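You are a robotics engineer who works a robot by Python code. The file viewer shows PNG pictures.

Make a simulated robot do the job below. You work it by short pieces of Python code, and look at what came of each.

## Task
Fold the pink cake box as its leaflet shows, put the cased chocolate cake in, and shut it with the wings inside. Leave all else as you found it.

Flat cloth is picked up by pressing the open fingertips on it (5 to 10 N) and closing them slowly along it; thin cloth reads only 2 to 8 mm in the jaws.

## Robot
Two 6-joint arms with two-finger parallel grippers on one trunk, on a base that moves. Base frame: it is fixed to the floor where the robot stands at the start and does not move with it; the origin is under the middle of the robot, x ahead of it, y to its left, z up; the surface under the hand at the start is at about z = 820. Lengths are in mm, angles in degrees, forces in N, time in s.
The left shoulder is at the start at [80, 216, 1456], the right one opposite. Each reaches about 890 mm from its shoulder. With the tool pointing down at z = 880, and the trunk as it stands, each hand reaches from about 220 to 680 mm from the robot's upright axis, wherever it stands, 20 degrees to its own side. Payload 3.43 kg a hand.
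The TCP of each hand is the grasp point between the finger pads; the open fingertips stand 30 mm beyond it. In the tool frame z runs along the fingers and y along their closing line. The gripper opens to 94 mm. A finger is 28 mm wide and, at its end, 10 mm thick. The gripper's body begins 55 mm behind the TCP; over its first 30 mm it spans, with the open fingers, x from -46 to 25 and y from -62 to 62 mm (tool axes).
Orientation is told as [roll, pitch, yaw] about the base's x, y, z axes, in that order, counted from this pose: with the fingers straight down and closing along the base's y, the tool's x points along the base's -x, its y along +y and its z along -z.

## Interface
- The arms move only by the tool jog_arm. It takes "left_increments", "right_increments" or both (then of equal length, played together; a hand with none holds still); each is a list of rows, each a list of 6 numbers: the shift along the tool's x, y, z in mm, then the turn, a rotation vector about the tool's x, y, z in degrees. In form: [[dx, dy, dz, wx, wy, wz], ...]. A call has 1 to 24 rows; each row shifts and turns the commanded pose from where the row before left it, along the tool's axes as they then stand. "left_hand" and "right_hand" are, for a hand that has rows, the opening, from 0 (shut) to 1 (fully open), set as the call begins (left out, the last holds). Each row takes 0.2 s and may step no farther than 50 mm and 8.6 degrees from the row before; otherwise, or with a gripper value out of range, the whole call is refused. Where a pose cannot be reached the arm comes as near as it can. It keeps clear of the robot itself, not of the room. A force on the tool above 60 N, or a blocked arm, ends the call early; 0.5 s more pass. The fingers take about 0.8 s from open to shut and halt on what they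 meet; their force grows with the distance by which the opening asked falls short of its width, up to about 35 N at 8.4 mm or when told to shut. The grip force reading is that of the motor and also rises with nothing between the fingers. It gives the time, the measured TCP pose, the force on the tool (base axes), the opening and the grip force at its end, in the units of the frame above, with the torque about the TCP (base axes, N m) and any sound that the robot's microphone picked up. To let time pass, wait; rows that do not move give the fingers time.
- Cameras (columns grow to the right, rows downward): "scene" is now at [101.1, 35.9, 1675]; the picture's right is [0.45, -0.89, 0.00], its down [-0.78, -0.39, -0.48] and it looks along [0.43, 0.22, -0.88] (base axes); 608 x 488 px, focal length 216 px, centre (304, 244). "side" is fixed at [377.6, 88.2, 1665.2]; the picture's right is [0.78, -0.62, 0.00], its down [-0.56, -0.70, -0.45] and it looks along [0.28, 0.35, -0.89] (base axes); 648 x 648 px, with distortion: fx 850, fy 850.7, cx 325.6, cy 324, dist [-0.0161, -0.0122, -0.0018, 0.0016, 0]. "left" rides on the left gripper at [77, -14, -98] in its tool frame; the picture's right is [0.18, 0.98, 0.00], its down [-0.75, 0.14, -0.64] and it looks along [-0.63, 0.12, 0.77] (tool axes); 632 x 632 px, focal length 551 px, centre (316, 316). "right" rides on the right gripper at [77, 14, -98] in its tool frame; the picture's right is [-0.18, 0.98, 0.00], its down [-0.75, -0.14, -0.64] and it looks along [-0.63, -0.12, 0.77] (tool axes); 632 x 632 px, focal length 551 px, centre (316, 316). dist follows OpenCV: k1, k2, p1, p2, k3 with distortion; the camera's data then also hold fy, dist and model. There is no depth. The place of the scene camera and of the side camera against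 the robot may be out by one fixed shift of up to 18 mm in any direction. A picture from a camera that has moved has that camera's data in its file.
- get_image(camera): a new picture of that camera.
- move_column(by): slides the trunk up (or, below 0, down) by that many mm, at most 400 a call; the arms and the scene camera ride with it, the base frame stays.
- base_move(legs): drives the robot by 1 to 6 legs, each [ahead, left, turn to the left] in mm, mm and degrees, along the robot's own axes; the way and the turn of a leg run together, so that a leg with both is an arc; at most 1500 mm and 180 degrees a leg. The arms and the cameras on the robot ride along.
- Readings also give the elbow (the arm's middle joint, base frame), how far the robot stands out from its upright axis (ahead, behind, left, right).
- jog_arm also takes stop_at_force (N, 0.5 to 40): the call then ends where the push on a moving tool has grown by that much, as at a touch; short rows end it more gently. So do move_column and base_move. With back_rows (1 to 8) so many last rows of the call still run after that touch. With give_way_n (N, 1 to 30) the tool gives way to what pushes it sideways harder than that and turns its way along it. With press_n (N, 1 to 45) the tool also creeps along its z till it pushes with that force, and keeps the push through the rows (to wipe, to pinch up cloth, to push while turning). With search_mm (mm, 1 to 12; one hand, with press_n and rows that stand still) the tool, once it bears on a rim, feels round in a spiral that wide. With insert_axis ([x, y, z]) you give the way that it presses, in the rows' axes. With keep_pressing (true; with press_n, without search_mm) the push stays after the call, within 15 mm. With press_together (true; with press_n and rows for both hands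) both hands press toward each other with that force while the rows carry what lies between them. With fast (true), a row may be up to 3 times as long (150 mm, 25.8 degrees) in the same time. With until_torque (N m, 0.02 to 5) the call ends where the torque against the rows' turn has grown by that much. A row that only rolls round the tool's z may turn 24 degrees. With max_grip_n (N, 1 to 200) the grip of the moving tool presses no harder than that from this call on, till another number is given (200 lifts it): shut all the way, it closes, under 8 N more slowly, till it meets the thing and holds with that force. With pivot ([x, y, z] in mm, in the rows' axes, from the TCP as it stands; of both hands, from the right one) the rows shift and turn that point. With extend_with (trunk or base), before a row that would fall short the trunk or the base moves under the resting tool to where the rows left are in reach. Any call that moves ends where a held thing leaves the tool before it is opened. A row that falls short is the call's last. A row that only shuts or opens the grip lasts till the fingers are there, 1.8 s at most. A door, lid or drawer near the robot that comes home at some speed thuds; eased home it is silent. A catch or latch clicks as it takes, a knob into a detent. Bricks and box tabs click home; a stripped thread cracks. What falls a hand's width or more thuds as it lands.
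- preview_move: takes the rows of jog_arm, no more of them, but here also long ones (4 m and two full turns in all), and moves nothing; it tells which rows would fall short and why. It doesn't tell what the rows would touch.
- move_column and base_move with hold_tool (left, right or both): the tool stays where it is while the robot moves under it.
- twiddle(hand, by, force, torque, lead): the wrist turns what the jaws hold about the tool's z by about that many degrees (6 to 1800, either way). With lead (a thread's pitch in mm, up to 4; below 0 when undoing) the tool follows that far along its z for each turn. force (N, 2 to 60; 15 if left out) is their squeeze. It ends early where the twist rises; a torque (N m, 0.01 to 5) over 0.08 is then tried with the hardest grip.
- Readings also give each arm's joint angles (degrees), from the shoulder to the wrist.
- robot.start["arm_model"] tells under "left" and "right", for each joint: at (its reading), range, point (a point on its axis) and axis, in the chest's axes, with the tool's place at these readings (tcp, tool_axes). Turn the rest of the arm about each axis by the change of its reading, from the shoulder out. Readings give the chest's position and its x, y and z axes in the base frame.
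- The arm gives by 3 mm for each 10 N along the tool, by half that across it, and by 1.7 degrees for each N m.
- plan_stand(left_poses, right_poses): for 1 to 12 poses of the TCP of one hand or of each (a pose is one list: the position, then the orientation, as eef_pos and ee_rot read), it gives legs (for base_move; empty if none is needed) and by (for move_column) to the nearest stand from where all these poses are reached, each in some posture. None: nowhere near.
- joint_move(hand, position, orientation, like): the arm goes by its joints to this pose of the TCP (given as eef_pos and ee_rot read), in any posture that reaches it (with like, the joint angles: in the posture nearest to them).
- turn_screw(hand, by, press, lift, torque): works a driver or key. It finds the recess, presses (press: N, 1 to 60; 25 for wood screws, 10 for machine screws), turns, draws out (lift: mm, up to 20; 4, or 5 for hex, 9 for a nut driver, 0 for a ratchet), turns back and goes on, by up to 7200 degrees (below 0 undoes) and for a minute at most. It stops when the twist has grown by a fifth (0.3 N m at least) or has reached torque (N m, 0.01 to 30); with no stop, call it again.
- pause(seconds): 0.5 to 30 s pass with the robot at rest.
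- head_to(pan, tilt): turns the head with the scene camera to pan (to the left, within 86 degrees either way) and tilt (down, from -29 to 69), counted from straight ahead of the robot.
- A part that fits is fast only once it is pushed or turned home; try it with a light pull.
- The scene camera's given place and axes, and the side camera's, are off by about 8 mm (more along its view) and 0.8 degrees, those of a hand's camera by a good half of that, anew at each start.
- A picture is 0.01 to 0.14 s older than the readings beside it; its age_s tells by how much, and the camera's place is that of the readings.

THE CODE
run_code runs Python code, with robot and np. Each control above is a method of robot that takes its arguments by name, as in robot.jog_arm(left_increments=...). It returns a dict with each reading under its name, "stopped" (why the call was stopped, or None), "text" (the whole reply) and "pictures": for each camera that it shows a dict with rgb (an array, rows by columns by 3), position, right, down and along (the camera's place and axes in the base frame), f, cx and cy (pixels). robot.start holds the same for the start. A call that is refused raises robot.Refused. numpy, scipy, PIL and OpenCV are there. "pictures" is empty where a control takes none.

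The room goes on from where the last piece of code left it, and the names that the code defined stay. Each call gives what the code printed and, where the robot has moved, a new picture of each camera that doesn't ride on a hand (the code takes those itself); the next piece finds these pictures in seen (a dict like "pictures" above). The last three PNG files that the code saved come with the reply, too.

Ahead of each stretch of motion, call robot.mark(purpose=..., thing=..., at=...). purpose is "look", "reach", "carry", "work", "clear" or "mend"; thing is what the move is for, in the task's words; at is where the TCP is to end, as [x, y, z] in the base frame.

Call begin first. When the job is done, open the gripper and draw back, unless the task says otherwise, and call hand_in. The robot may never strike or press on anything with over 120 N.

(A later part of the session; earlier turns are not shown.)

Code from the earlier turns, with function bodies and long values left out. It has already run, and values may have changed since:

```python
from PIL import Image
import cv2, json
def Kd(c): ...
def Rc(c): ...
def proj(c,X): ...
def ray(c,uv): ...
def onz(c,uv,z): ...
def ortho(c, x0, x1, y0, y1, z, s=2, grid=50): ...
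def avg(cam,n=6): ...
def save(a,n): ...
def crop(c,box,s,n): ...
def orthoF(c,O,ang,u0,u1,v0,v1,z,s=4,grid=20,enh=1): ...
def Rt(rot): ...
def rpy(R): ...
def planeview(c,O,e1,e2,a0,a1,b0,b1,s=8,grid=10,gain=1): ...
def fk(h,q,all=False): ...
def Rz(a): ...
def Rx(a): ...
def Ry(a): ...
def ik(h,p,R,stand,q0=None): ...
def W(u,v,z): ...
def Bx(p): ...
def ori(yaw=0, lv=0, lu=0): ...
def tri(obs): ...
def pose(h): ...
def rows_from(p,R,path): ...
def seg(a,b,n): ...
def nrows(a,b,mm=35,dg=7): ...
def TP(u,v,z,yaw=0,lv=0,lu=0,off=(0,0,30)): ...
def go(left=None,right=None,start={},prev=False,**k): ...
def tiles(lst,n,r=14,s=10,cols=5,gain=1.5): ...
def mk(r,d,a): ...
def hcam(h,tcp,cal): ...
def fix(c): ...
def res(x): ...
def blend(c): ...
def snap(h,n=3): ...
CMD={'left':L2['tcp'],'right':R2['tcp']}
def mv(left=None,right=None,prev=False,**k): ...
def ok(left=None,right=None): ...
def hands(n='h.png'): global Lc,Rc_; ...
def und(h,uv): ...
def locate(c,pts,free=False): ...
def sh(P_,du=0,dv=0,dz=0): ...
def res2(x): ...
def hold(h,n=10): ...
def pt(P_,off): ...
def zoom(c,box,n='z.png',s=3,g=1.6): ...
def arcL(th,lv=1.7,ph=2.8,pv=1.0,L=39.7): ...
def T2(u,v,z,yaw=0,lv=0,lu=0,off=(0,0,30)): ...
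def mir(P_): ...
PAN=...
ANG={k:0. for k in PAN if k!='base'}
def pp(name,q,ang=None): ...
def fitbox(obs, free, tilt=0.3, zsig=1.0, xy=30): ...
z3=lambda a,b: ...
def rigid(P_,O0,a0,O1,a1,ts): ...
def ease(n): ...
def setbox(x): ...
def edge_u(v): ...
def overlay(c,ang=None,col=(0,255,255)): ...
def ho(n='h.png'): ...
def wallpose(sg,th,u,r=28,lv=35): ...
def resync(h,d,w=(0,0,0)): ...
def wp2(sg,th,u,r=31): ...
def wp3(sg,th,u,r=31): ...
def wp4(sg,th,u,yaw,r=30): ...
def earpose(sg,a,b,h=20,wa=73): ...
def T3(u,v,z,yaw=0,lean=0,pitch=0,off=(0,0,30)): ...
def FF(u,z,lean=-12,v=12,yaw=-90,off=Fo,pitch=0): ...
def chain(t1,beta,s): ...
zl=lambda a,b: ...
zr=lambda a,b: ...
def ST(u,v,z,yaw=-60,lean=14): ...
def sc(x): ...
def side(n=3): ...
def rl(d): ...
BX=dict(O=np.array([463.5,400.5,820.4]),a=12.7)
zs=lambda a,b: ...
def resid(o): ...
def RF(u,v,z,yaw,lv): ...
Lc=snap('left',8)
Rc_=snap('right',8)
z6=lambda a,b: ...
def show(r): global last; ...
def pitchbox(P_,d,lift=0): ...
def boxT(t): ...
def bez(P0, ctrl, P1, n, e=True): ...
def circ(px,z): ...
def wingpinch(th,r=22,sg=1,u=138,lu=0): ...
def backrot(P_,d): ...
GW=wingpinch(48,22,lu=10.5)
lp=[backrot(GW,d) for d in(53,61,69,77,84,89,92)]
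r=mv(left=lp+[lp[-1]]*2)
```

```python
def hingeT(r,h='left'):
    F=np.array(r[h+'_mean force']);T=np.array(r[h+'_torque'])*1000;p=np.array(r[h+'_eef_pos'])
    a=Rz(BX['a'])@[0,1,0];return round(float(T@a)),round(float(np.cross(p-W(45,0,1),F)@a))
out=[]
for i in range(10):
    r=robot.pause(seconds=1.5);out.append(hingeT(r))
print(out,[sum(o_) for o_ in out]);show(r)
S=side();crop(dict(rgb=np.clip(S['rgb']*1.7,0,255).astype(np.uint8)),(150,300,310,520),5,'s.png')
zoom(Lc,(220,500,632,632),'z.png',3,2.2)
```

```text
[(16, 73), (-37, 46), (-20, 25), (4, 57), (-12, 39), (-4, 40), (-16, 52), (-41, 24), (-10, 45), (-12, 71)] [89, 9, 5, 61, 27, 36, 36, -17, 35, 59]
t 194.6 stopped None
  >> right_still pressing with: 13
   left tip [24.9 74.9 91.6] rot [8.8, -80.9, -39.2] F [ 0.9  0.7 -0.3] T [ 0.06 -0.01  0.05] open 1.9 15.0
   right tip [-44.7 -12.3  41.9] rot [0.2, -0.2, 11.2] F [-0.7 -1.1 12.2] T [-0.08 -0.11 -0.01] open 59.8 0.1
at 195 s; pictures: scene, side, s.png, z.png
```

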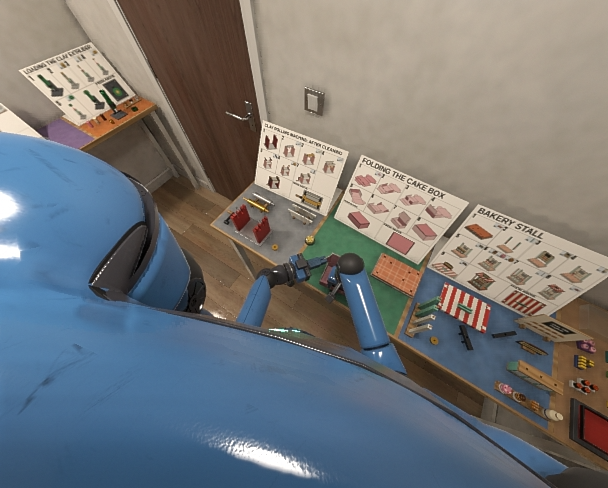

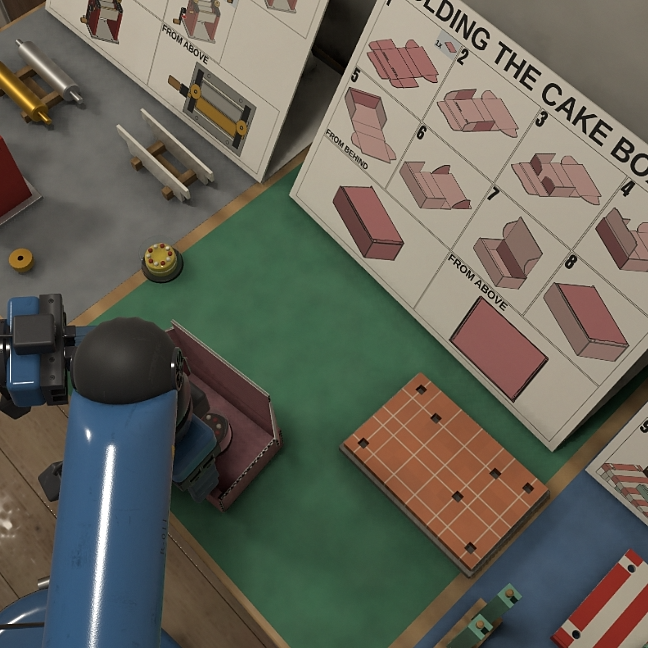

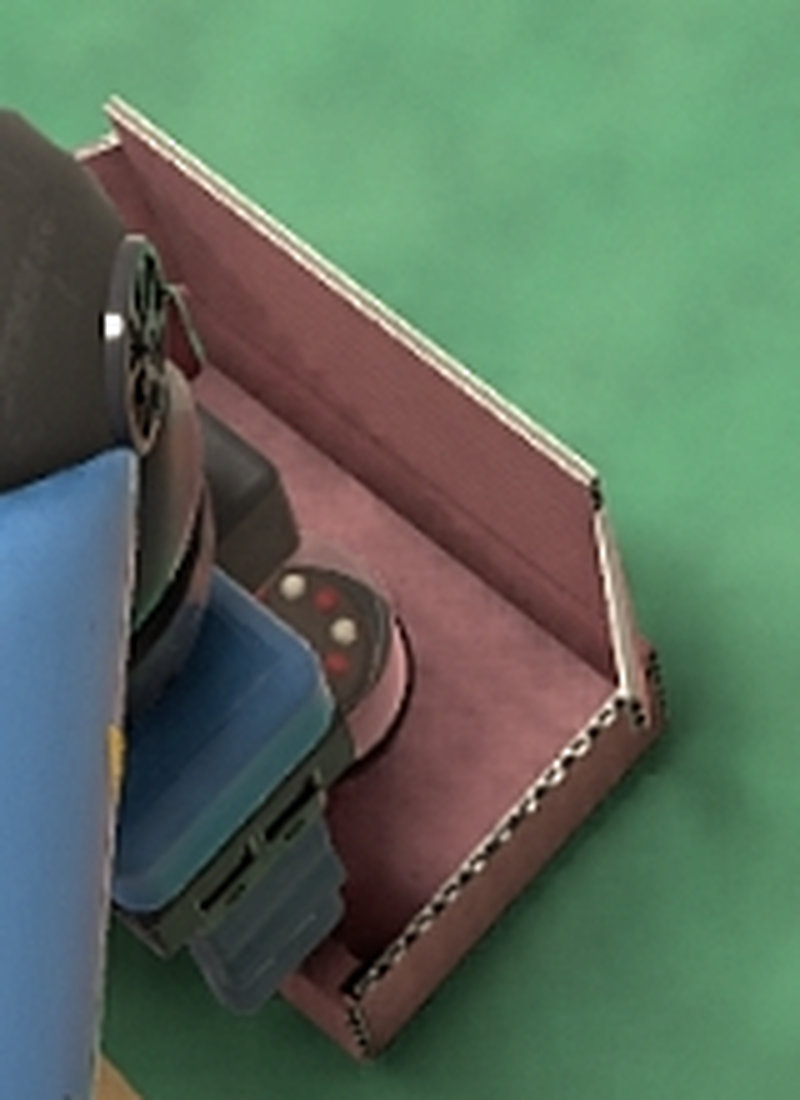

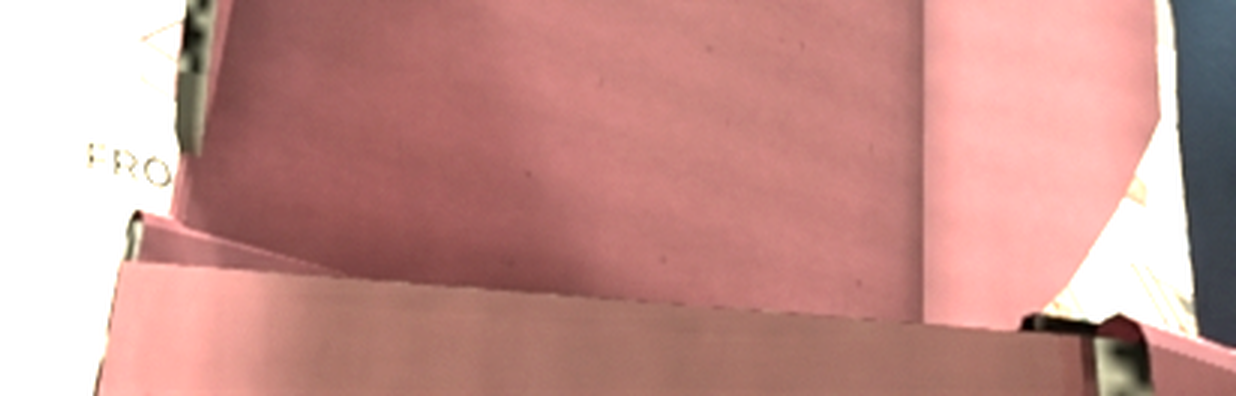

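```python
old=Rc_
hands()
a=np.clip(old['rgb'][::-1,::-1]*1.5,0,255).astype(np.uint8)[330:530,20:510];b=np.clip(Rc_['rgb'][::-1,::-1]*1.5,0,255).astype(np.uint8)[330:530,20:510]
Image.fromarray(np.vstack([a,b])).resize((1470,1200),Image.LANCZOS).save('z.png')
print(r['text'])
```

```text
clock: 194.6
left_eef_pos: [451.5, 484.3, 916.7]
left_ee_rot: [8.8, -80.9, -39.2]
left_force: [-0.5, 1.0, -1.0]
left_mean force: [0.74, 0.85, -0.34]
left_torque: [0.06, 0.0, 0.05]
left_opening: 1.9
left_grip_force: 15.0
left_joint angles: [15.5, -20.0, 0.0, 88.1, 94.1, -55.2, -111.7]
left_elbow: [23.0, 462.8, 1099.8]
right_eef_pos: [425.7, 370.1, 892.3]
right_ee_rot: [0.2, -0.2, 11.2]
right_force: [-0.2, -1.2, 12.8]
right_mean force: [-0.45, -1.21, 12.21]
right_still pressing with: 13
right_torque: [-0.06, -0.12, -0.01]
right_opening: 59.8
right_grip_force: 0.1
right_joint angles: [-39.7, 3.7, 0.0, 93.3, -0.1, -96.8, 38.8]
right_elbow: [218.6, 125.1, 1094.5]
trunk travel left (down, up): [-787.0, 53.0]
robot x, y, heading: [64.8, 274.8, 10.1]
stands out: [450.0, 405.0, 370.0, 367.0]
chest position: [62.9, 276.8, 1455.4]
chest axes: [[0.9839, 0.1785, 0.0007], [-0.1785, 0.9839, 0.0001], [-0.0007, -0.0002, 1.0]]
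head pan, tilt: [26.8, 61.1]
at 195 s; pictures: h.png, z.png
```

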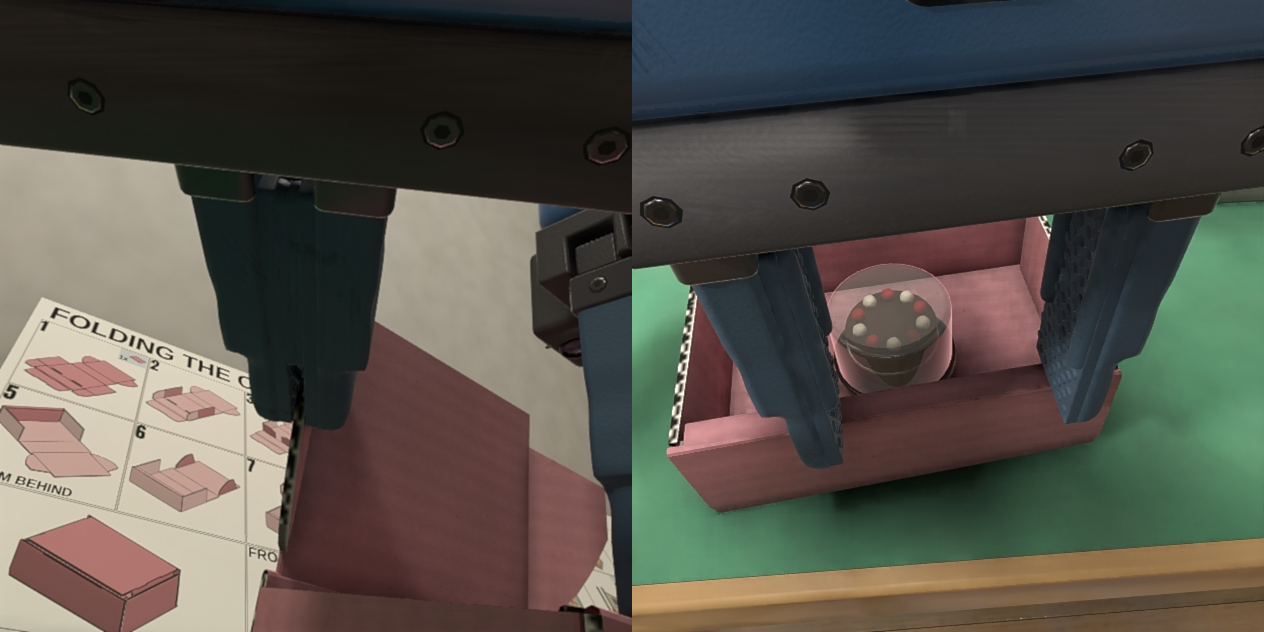

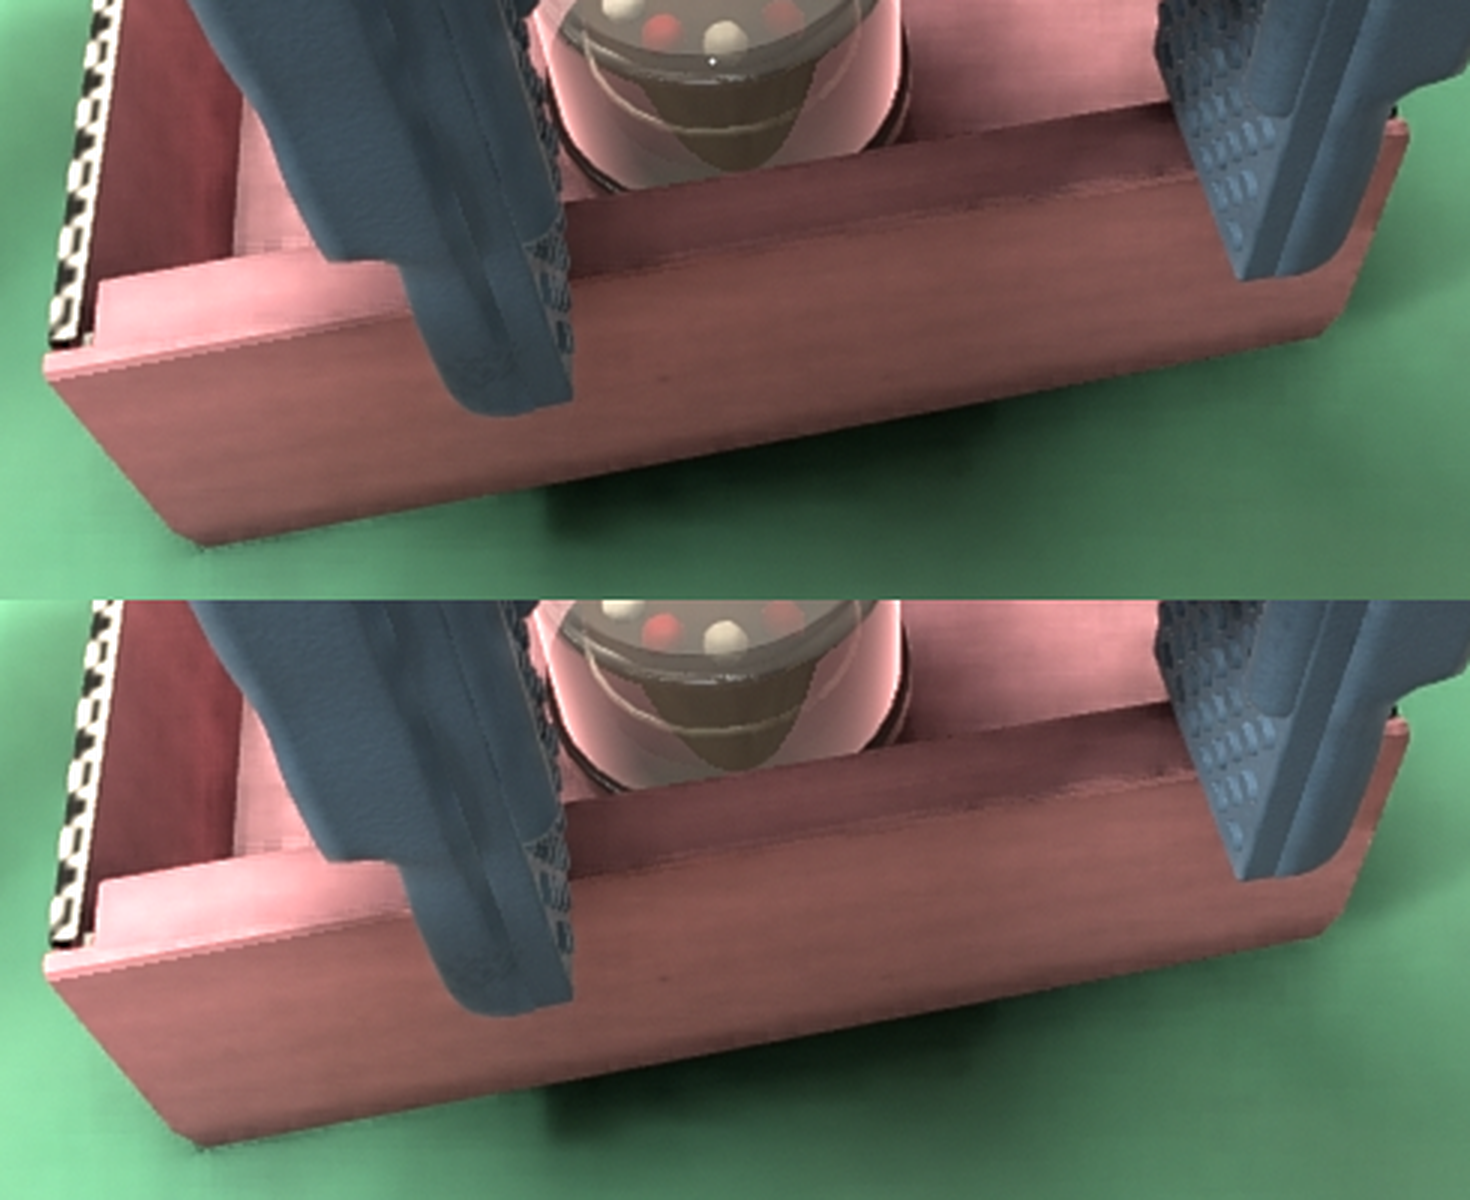

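```python
lp=[backrot(GW,d) for d in(88,80,72,65,61)]
robot.mark(purpose='clear',thing='left wing of the cake box',at=lp[-1][0].tolist())
r=mv(left=lp+[lp[-1]]*2);print(hingeT(r))
def back_off(P_,d): return (P_[0]-P_[1][:,2]*d,P_[1])
lp=[lp[-1],lp[-1],back_off(backrot(GW,59),6),sh(back_off(backrot(GW,53),22),0,0,12)]
r=mv(left=lp,left_hand=38/94,max_grip_n=200)
ANG['back']=60
ho()
```

```text
t 196.0 stopped None
  >> right_still pressing with: 13
   left tip [74.3 76.1 88.9] rot [-32.3, -53.0, -0.7] F [ 0.9 -1.3  1. ] T [ 0.02 -0.06 -0.04] open 1.9 15.0
   right tip [-44.8 -12.3  41.9] rot [0.2, -0.2, 11.2] F [-0.3 -1.3 13.1] T [-0.14 -0.06  0.03] open 59.8 0.4
    left meas-cmd [-1.6  1.5 -1.5] [-0.1 -0.4 -0.4]
(-65, 81)
t 198.0 stopped None
  >> right_still pressing with: 13
   left tip [ 76.7  91.7 110. ] rot [-34.6, -44.9, 1.6] F [-0.7  0.5  0.3] T [0.   0.01 0.05] open 38.1 0.0
   right tip [-44.7 -12.2  41.9] rot [0.2, -0.2, 11.2] F [-0.8 -2.1 10.7] T [-0.1  -0.04  0.03] open 59.8 0.6
    left meas-cmd [-1.   2.4 -0.1] [-0.1 -0.2  0.2]
at 198 s; pictures: scene, side, h.png
```

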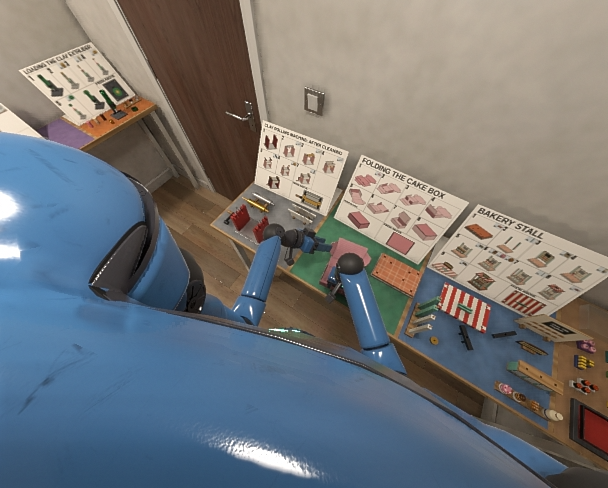

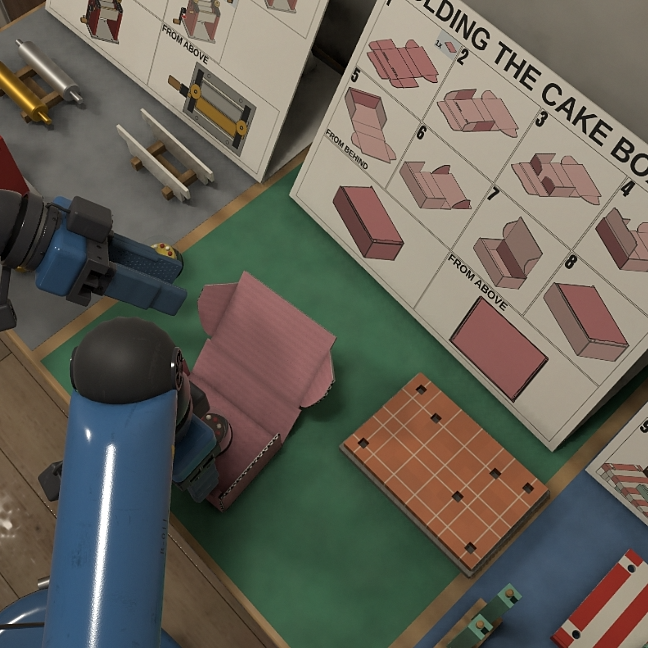

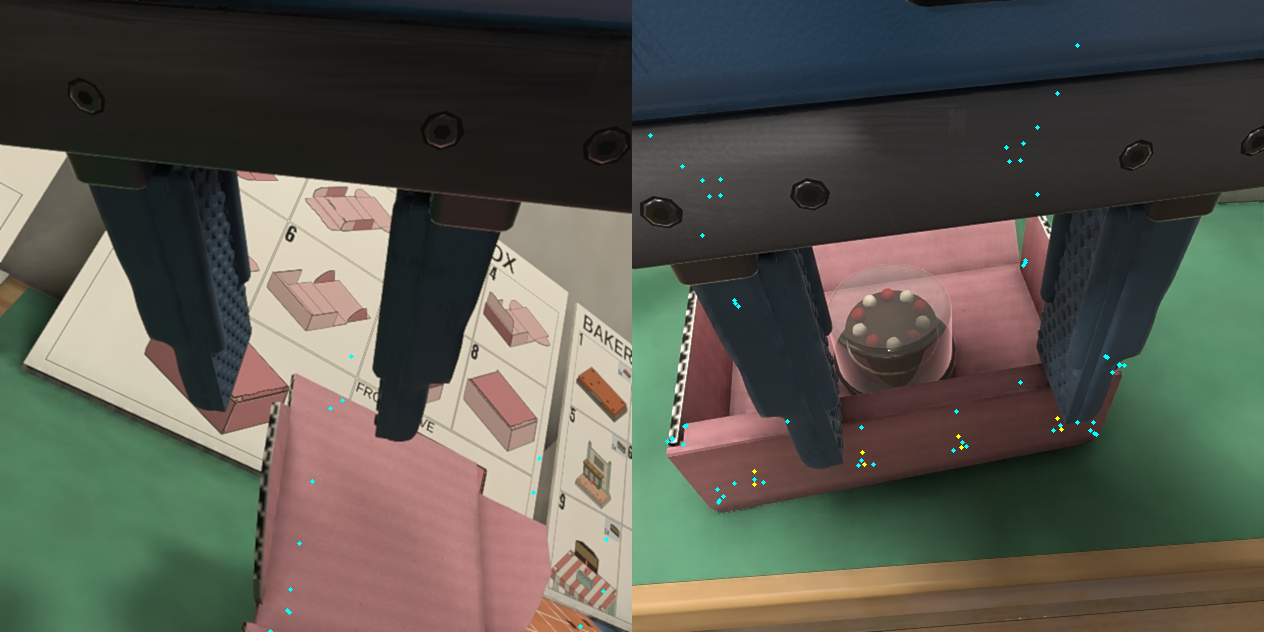

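```python
S=side()
o=[(Lc,'lid',(181,60.5),(297,375)),(Lc,'lid',(181,-60.5),(482,467)),(Lc,'lid',(165,-60.5),(481,496)),(Lc,'gl',(153,92.5),(278,402)),(Lc,'gr',(153,-92.5),(545,525)),(Lc,'gr',(132,-92.5),(552,569)),
(Rc_,'front',(-87,66,0),(668,455)),(Rc_,'front',(-87,-66,0),(1121,375)),(Rc_,'base',(44.4,-63.9),(1020,266)),
(S,'lid',(181,60.5),(246,272)),(S,'lid',(181,-60.5),(335,336)),(S,'wr',(43,-105,1.1),(278,435))]
x=fitbox(o,['back','lid','gl','gr'])
def cloud(ang,names=('lid','gl','gr')):
    P_=[]
    for n in names:
        poly=np.array(PAN[n][3],np.float32);lo=poly.min(0);hi=poly.max(0)
        q=[(a,b) for a in np.arange(lo[0],hi[0]+.1,3) for b in np.arange(lo[1],hi[1]+.1,3) if cv2.pointPolygonTest(poly,(float(a),float(b)),False)>=0]
        for a,b in zip(poly,np.roll(poly,1,0)): q+=[tuple(a+(b-a)*t) for t in np.linspace(0,1,25)]
        O_=pp(n,(0,0,1.1),ang);A_=np.array([pp(n,(1,0,1.1),ang)-O_,pp(n,(0,1,1.1),ang)-O_])
        P_.append(O_+np.array(q)@A_)
    return np.vstack(P_)@Rz(BX['a']).T+BX['O']
def clear(P_,C_,w=38):
    Q=(C_-P_[0])@P_[1];out=[]
    def db(lo,hi): return np.linalg.norm(np.maximum(np.maximum(np.array(lo)-Q,Q-np.array(hi)),0),axis=1).min()
    h=w/2
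    return np.round([min(db((-14,-h-10,0),(14,-h,30)),db((-14,-h-15,-57),(14,-h,1))),min(db((-14,h,0),(14,h+10,30)),db((-14,h,-57),(14,h+15,1))),db((-46,-55,-130),(25,55,-57))],1)-1.1
```

```text
pose [ 0.47  0.77 -1.87  0.32 -0.01 -0.72] {'back': np.float64(50.1), 'lid': np.float64(-6.0), 'gl': np.float64(46.3), 'gr': np.float64(34.7)} rms 2.17
at 198 s; pictures: none, as the robot has not moved
```

```python
setbox([0,1.0,0,0]);ANG.update(back=45.5,lid=0,gl=47,gr=41)
Hb=np.array([45.1,1.1])
def lidpt(back,lid,d,depth):
    b=np.radians(back);t=np.radians(back+lid)
    return Hb+45.1*np.array([np.cos(b),np.sin(b)])+d*np.array([np.cos(t),np.sin(t)])+depth*np.array([-np.sin(t),np.cos(t)])
def LP(back,lid,d,x_,depth,lean,lu,off,sg=1):
    q=lidpt(back,lid,d,depth);return TP(q[0],sg*(60+x_),q[1],0,sg*lean,lu,(off[0],sg*off[1],off[2]))
LEAN=24;XU=-16
def ph1(b,gap=0): return sh(LP(b,0,89.2,XU+19*np.sin(np.radians(LEAN)),-1.1,LEAN,np.interp(b,[46,82],[0,8]),(14,-19,11)),gap)
def ph2(t): return LP(min(t,90),max(t-90,0),72,XU,-1.1,LEAN,np.interp(t,[82,138],[8,28]),(14,-19,30))
pre=ph1(45.5,5);print(pt(pre,(0,0,30)))
app=bez(CMD['left'],[(125,92,130),(172,66,125)],pre,8)
C0=cloud(ANG)
for P_ in app: print(pt(P_,(0,0,30)).round(0),clear(P_,C0))
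st=[(b,ph1(b)) for b in(48,56,65,74,82)]+[(t,ph2(t)) for t in(90,102,114,125,133,138)]
for t,P_ in st:
    a=dict(ANG,back=min(t,90),lid=max(t-90,0));C_=cloud(a);print(t,pt(P_,(0,0,30)).round(0),clear(P_,C_),clear(pose('right'),C_,60))
ok(app+[s_[1] for s_ in st])
```

```text
{'O': array([467.07219924, 391.99049323, 820.4       ]), 'a': np.float64(11.244774924801401)}
[159.01668969  61.3573637   71.03317522]
[ 89.  89. 115.] [ 36.7  24.5 110. ]
[106.  87. 119.] [ 31.   23.2 106.3]
[124.  84. 121.] [ 30.9  26.1 101. ]
[141.  78. 118.] [28.2 31.9 95.6]
[153.  72. 110.] [17.4 28.5 89.3]
[160.  66.  98.] [ 7.3 26.6 81.3]
[161.  63.  84.] [ 4.7 28.3 72.2]
[159.  61.  71.] [ 4.7 29.6 62.9]
48 [150.  61.  75.] [-0.3 26.8 62.9] [105.2 105.1  99.7]
56 [134.  61.  86.] [-0.1 24.8 63. ] [100.  100.   87.6]
65 [115.  61.  96.] [-0.1 21.4 63.2] [92.3 93.7 73.7]
74 [ 94.  61. 103.] [ 0.  17.2 63.4] [81.7 87.1 57.9]
82 [ 75.  61. 107.] [ 0.  13.4 63.6] [70.9 80.6 44.6]
90 [ 58.  61. 108.] [ 0.2 11.4 64.2] [59.7 71.5 33.8]
102 [ 43.  61. 106.] [ 0.2  8.6 65.9] [48.8 56.6 24.4]
114 [ 27.  61. 100.] [ 0.2  6.3 68.7] [38.8 38.7  6.9]
125 [14. 61. 93.] [ 0.2  4.5 72.2] [23.9 23.8  8.5]
133 [ 6. 61. 86.] [ 0.2  3.8 75. ] [14.2 14.1 16.3]
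138 [ 1. 61. 82.] [ 0.1  3.7 76.8] [ 8.7  8.6 21.9]
PREVIEW left hand would fall short: row 17, 19 (row 17: joint 5 at its end (1 is at the shoulder); short by 7.0 mm and 2.0 degrees; the last pose is in reach with the trunk moved by 50.0 mm; with extend_with the robot looks for a place from which the rows are in reach)
at 198 s; pictures: scene, side
```

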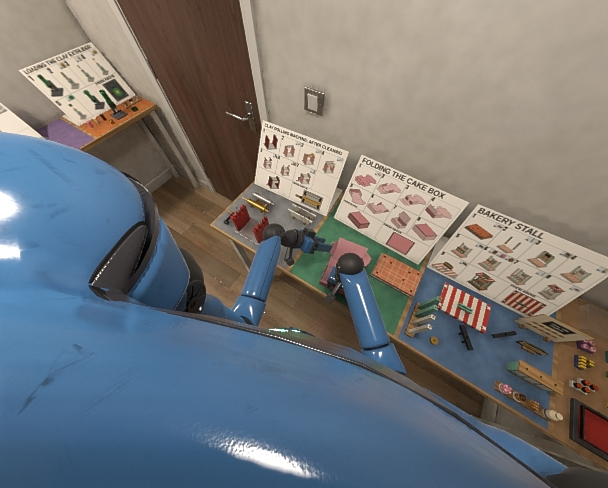

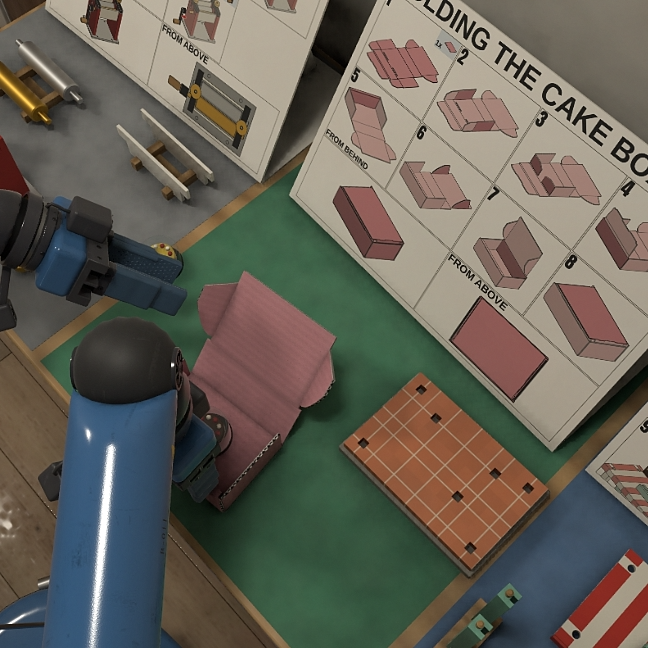

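```python
print([j['range'] for j in robot.start['arm_model']['left']['joints']] if 'joints' in robot.start['arm_model']['left'] else robot.start['arm_model']['left'])
for lu in(22,18,14):
    for lean in(24,38):
        print(lu,lean)
        Lq=LP(90,48,72,XU,-1.1,lean,lu,(14,-19,30));Rq=LP(90,48,72,XU,-1.1,lean,lu,(14,-19,30),-1)
        ok([pre,ph1(82),Lq],[CMD['right'],sh(CMD['right'],0,-60,20),Rq])
```

```text
{'at': [37.99, 18.46, 0.0, 94.88, 0.0, -113.14, -37.99], 'range': [[-107.0, 107.0], [-66.0, 124.0], [0.0, 0.0], [2.0, 147.0], [-164.0, 164.0], [-115.0, 115.0], [-172.0, 172.0]], 'point': [[79.6, 215.4, 102.1], [79.7, 215.4, 0.3], [106.8, 236.7, -102.9], [197.9, 307.8, -331.8], [282.9, 374.2, -325.5], [439.2, 496.2, -239.9], [439.4, 496.4, -309.9]], 'axis': [[-0.0002, -0.0001, 1.0], [0.6156, -0.7881, 0.0], [0.0, 0.0, 0.0], [0.6156, -0.7881, 0.0], [-0.7235, -0.5651, -0.3964], [0.6156, -0.7881, 0.0], [-0.003, -0.0023, 1.0]], 'slides': [False, False, False, False, False, False, False], 'tcp': [439.8, 496.7, -444.9], 'tool_axes': [[-1.0, 0.0, -0.003], [0.0, 1.0, 0.0023], [0.003, 0.0023, -1.0]]}
22 24
PREVIEW every row is in reach
22 38
PREVIEW every row is in reach
18 24
PREVIEW every row is in reach
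18 38
PREVIEW every row is in reach
14 24
PREVIEW every row is in reach
14 38
PREVIEW every row is in reach
at 198 s; pictures: scene, side
```

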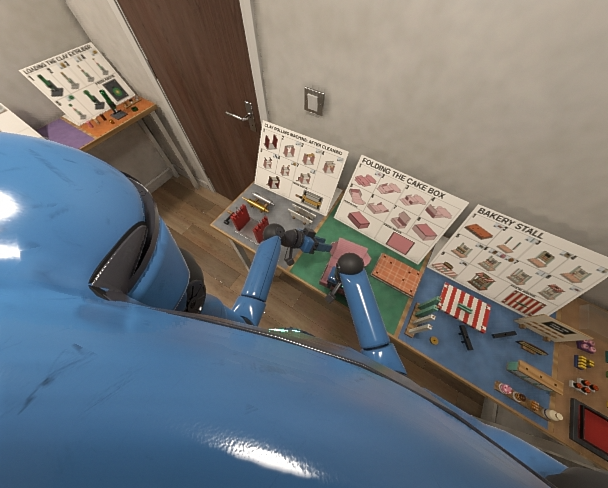

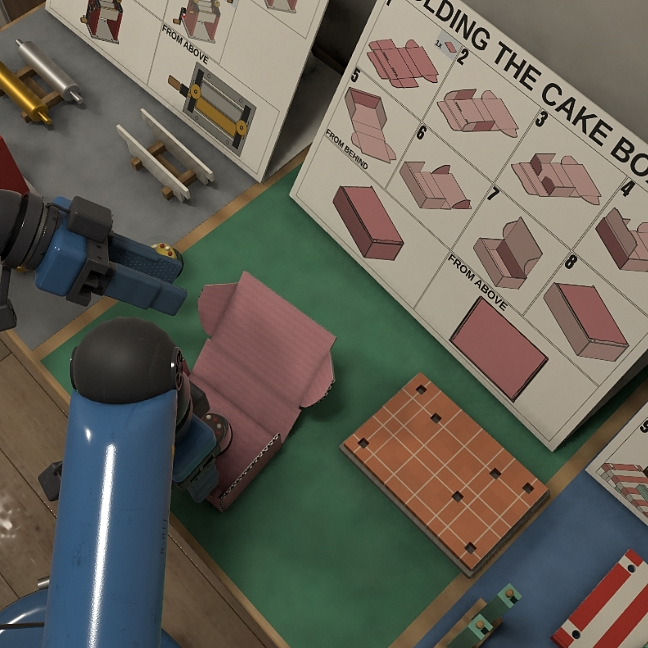

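```python
def ph2(t): return LP(min(t,90.5),max(t-90.5,0),72,XU,-1.1,LEAN,np.interp(t,[82,102,114,125,138],[8,10,13,16.5,21]),(14,-19,30))
p1=app+[ph1(b) for b in(48,56,65,74,82)]+[ph2(90),ph2(98)]
p2=[ph2(t) for t in(104,114,124,132,137)]
if ok(p1+p2):
    robot.mark(purpose='reach',thing='lid of the cake box',at=pre[0].tolist())
    r=mv(left=p1[:8])
    robot.mark(purpose='work',thing='lid of the cake box',at=p2[-1][0].tolist())
    r=mv(left=p1[8:])
ANG.update(back=90,lid=8)
ho()
```

```text
PREVIEW every row is in reach
t 201.0 stopped None
  >> right_still pressing with: 13
   left tip [157.7  62.8  71.4] rot [-24.0, 0.0, 11.3] F [-0.3  0.1 -0.1] T [-0.02 -0.05 -0.03] open 38.1 0.1
   right tip [-44.8 -13.1  41.9] rot [0.2, -0.2, 11.2] F [-0.4 -2.2 12.6] T [-0.1  -0.07  0.01] open 59.8 0.6
    left meas-cmd [-1.3  1.4  0.4] [-0.  -0.   0.1]
t 202.8 stopped None
  >> right_still pressing with: 13
   left tip [ 48.1  61.3 106. ] rot [-24.2, 9.5, 11.5] F [-0.1 -0.4 -0.4] T [-0.04  0.02  0.02] open 38.1 0.2
   right tip [-44.8 -13.1  41.9] rot [0.2, -0.2, 11.2] F [-0.8 -1.5 12.2] T [-0.14 -0.04 -0.01] open 59.8 0.1
    left meas-cmd [-0.3  0.  -1.7] [-0.2 -0.1  0.3]
at 203 s; pictures: scene, side, h.png
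```

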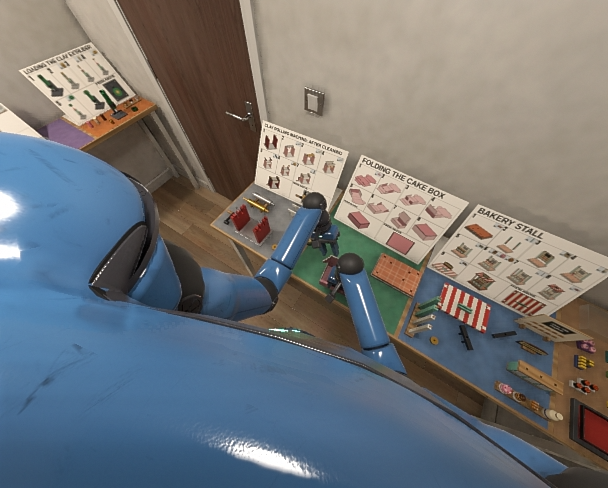

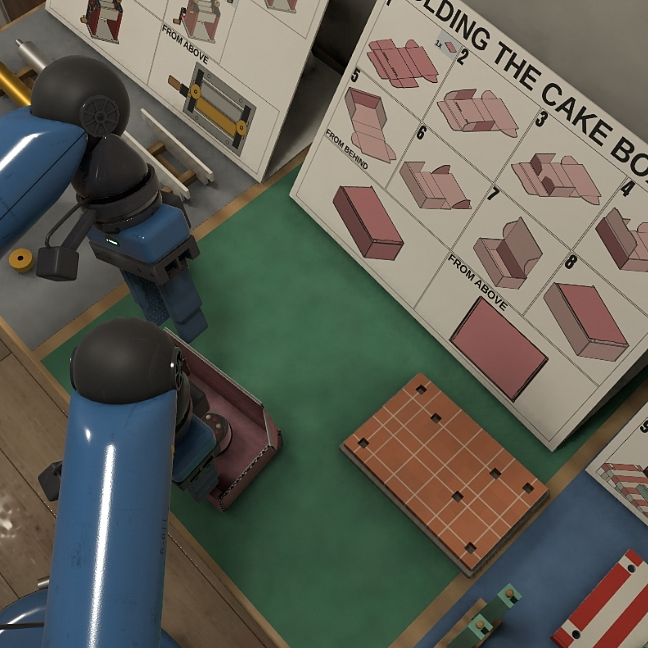

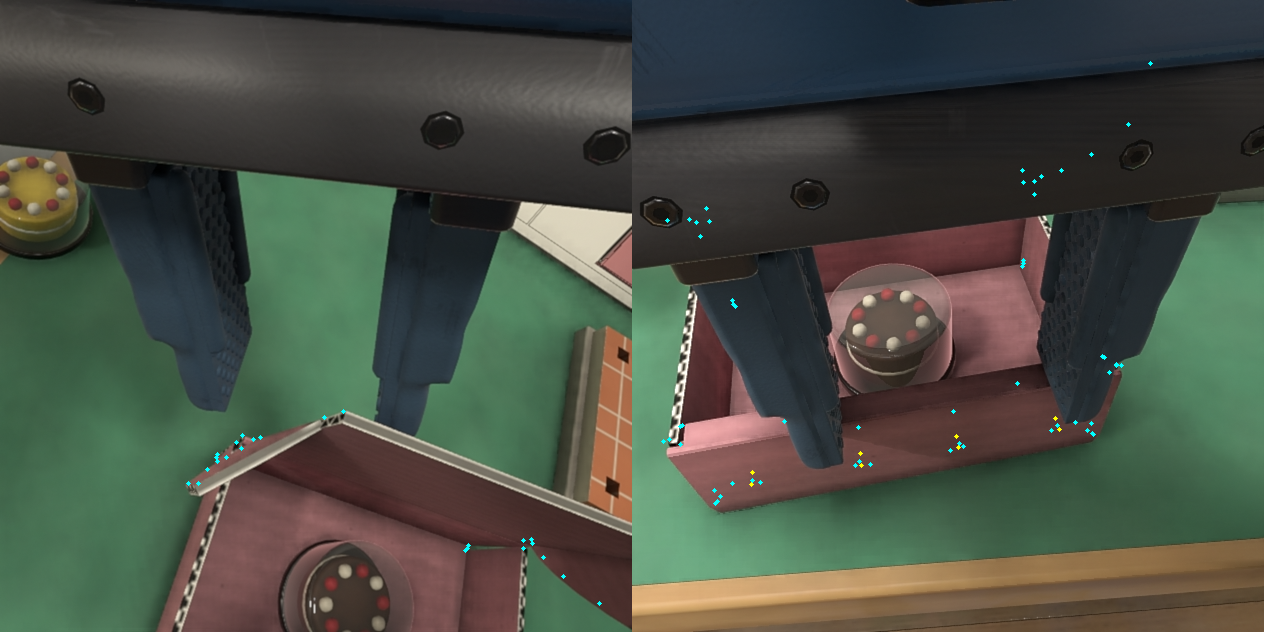

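```python
r=mv(left=p2+[p2[-1]]*2)
ANG.update(back=90.5,lid=46.5)
ho()
```

```text
t 204.3 stopped None
  >> right_still pressing with: 13
   left tip [ 2.9 62.3 83.6] rot [-24.0, 20.5, 11.3] F [-0.   0.1  0.9] T [-0.02 -0.01  0.03] open 38.1 0.3
   right tip [-44.8 -13.   41.9] rot [0.2, -0.2, 11.2] F [-0.2 -1.2 12.2] T [-0.15 -0.08  0.  ] open 59.8 0.1
    left meas-cmd [-0.3  0.9 -0.3] [ 0.  -0.2  0.1]
at 204 s; pictures: scene, side, h.png
```

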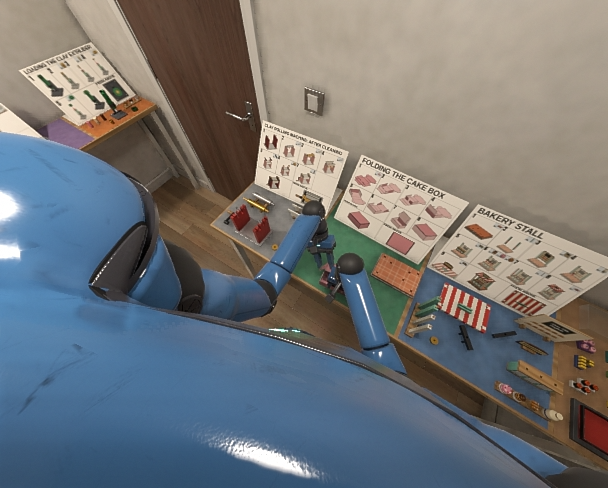

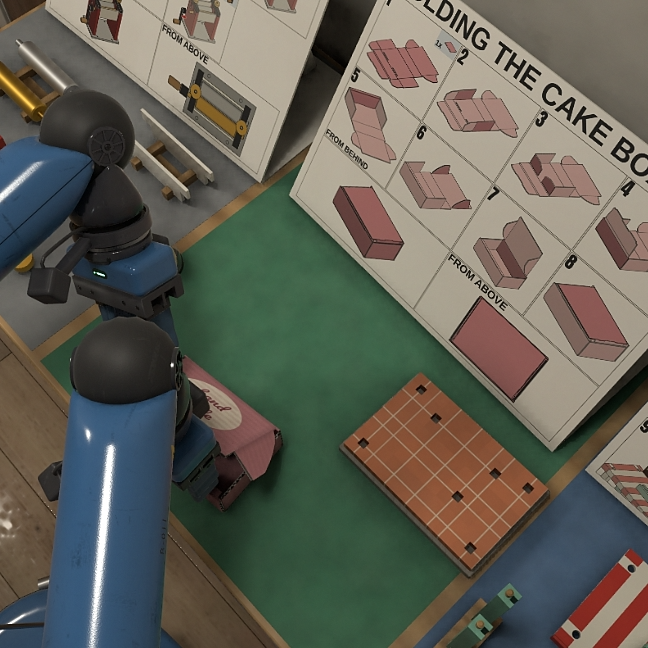

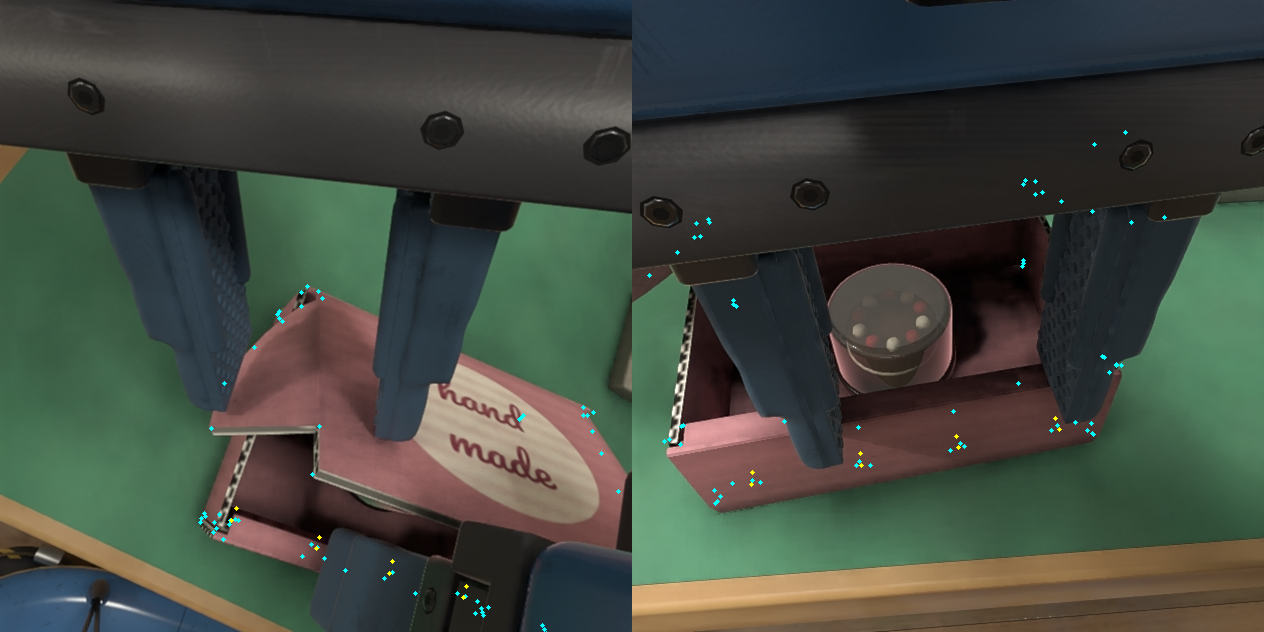

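```python
CMD['right']=T2(-45,-13,39)
RV=sh(LP(90.5,46.5,72,XU+2,-1.1,LEAN,20.6,(14,-19,30),-1),2,-2,3)
A0=T2(-46,-14,48);A1=T2(-48,-19,60)
rp=bez(A1,[(-54,-60,110),(-20,-76,112)],RV,7)
C0=cloud(ANG)
for P_ in rp: print(pt(P_,(0,0,30)).round(0),clear(P_,C0),clear(P_,C0,60))
if ok(None,[A0,A1]+rp):
    robot.mark(purpose='reach',thing='right wing of the cake box',at=RV[0].tolist())
    r=mv(right=[A0,A1])
    r=mv(right=rp,right_hand=38/94)
ho()
```

```text
[-49. -30.  73.] [11.5 11.  49.3] [11.9 10.9 49.3]
[-46. -44.  88.] [10.5  7.9 62.9] [18.8  7.8 62.9]
[-39. -57.  99.] [15.8  0.9 74.7] [19.1  0.7 74.7]
[-27. -65. 103.] [15.3 -1.1 81.7] [20.8  0.5 81.7]
[-14. -68. 100.] [15.6 -0.5 83.6] [20.7  2.7 83.6]
[ -3. -68.  94.] [11.8  1.9 81.7] [16.4  5.1 81.7]
[  5. -65.  87.] [ 6.9  3.7 79.4] [10.8  7.8 79.4]
PREVIEW every row is in reach
t 205.3 stopped None
   left tip [ 4.  62.  83.3] rot [-24.0, 20.5, 11.3] F [ 0.4 -0.2  1.1] T [-0.03 -0.05 -0.03] open 38.1 0.2
   right tip [-49.4 -18.6  57.4] rot [0.2, 0.1, 11.3] F [-0.1 -0.3 -0.1] T [ 0.    0.01 -0.02] open 59.7 0.1
    right meas-cmd [-1.4  0.3 -2.6] [0.2 0.1 0.1]
t 207.2 stopped None
   left tip [ 4.3 61.9 82.9] rot [-24.0, 20.5, 11.3] F [0.1 0.1 0.7] T [-0.02  0.   -0.02] open 38.1 0.4
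   right tip [  2.8 -66.7  85.3] rot [24.3, 20.5, 11.2] F [ 1.4 -0.8  1. ] T [0.01 0.02 0.02] open 37.7 0.1
    right meas-cmd [-2.5 -1.5 -1.7] [ 0.3 -0.1 -0.2]
at 207 s; pictures: scene, side, h.png
```

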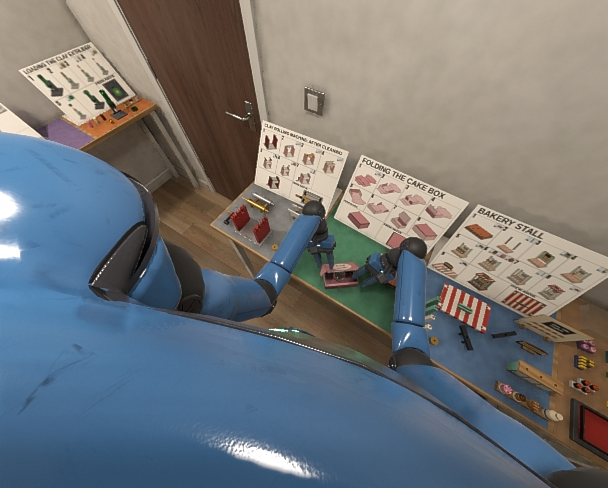

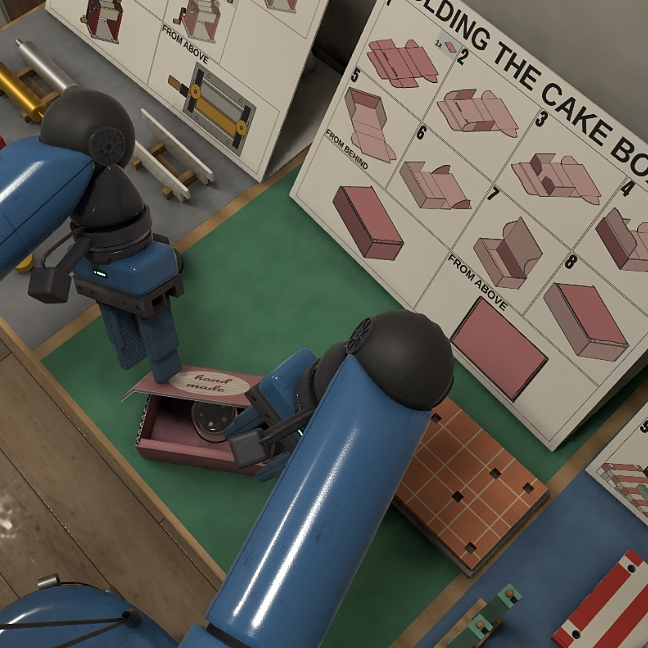

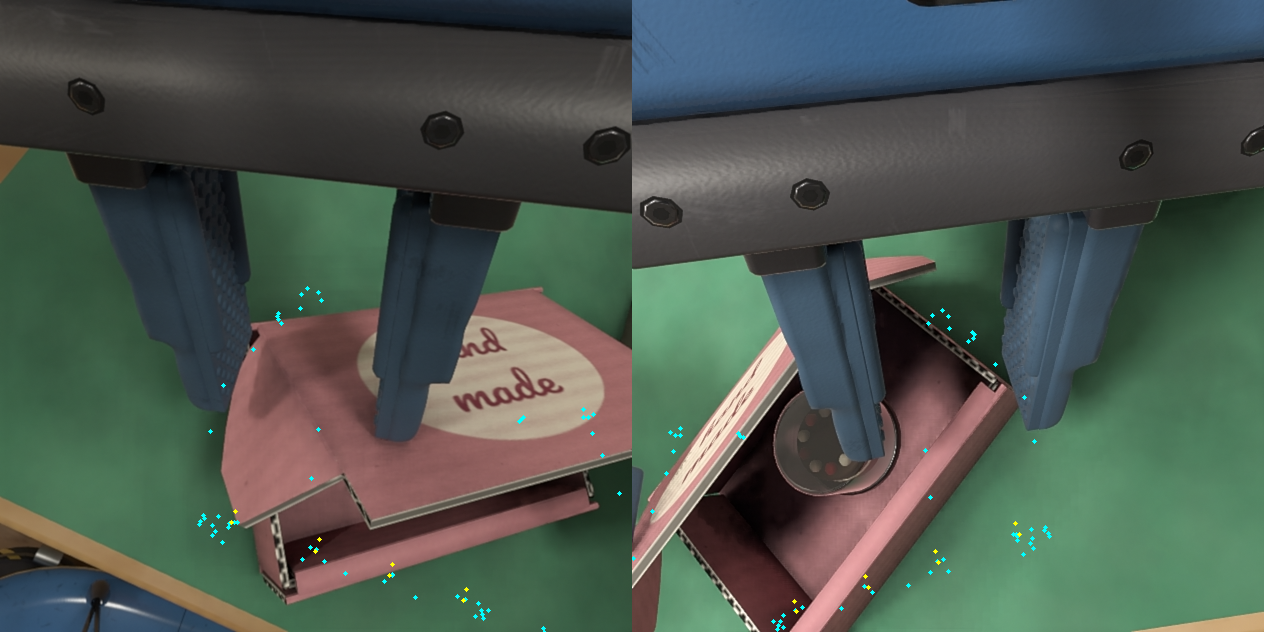

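```python
S=side();crop(dict(rgb=np.clip(S['rgb']*1.7,0,255).astype(np.uint8)),(100,330,300,500),6,'s.png')
o=[(Lc,'lid',(181,60.5,0),(371,523)),(Lc,'lid',(165,60.5,0),(343,474)),(Lc,'gl',(153,92.5,0),(241,524)),(Lc,'gl',(132,92.5,0),(221,472)),(Lc,'back',(91,-65,0),(541,288)),(Lc,'front',(-87,66,0),(289,604)),(Lc,'front',(-87,-66,0),(598,508)),
(Rc_,'gr',(153,-92.5,0),(935,263)),(Rc_,'wr',(-43,-105,1.1),(999,388)),
(S,'gl',(153,92.5,0),(123,400)),(S,'lid',(181,60.5,0),(135,389)),(S,'front',(-87,66,0),(136,446))]
x=fitbox(o,['back','lid','gl','gr'],xy=300,tilt=1)
```

```text
pose [15.06  3.52  0.68 30.09  0.82  0.51] {'back': np.float64(91.1), 'lid': np.float64(41.2), 'gl': np.float64(51.1), 'gr': np.float64(43.3)} rms 2.45
at 207 s; pictures: s.png
```

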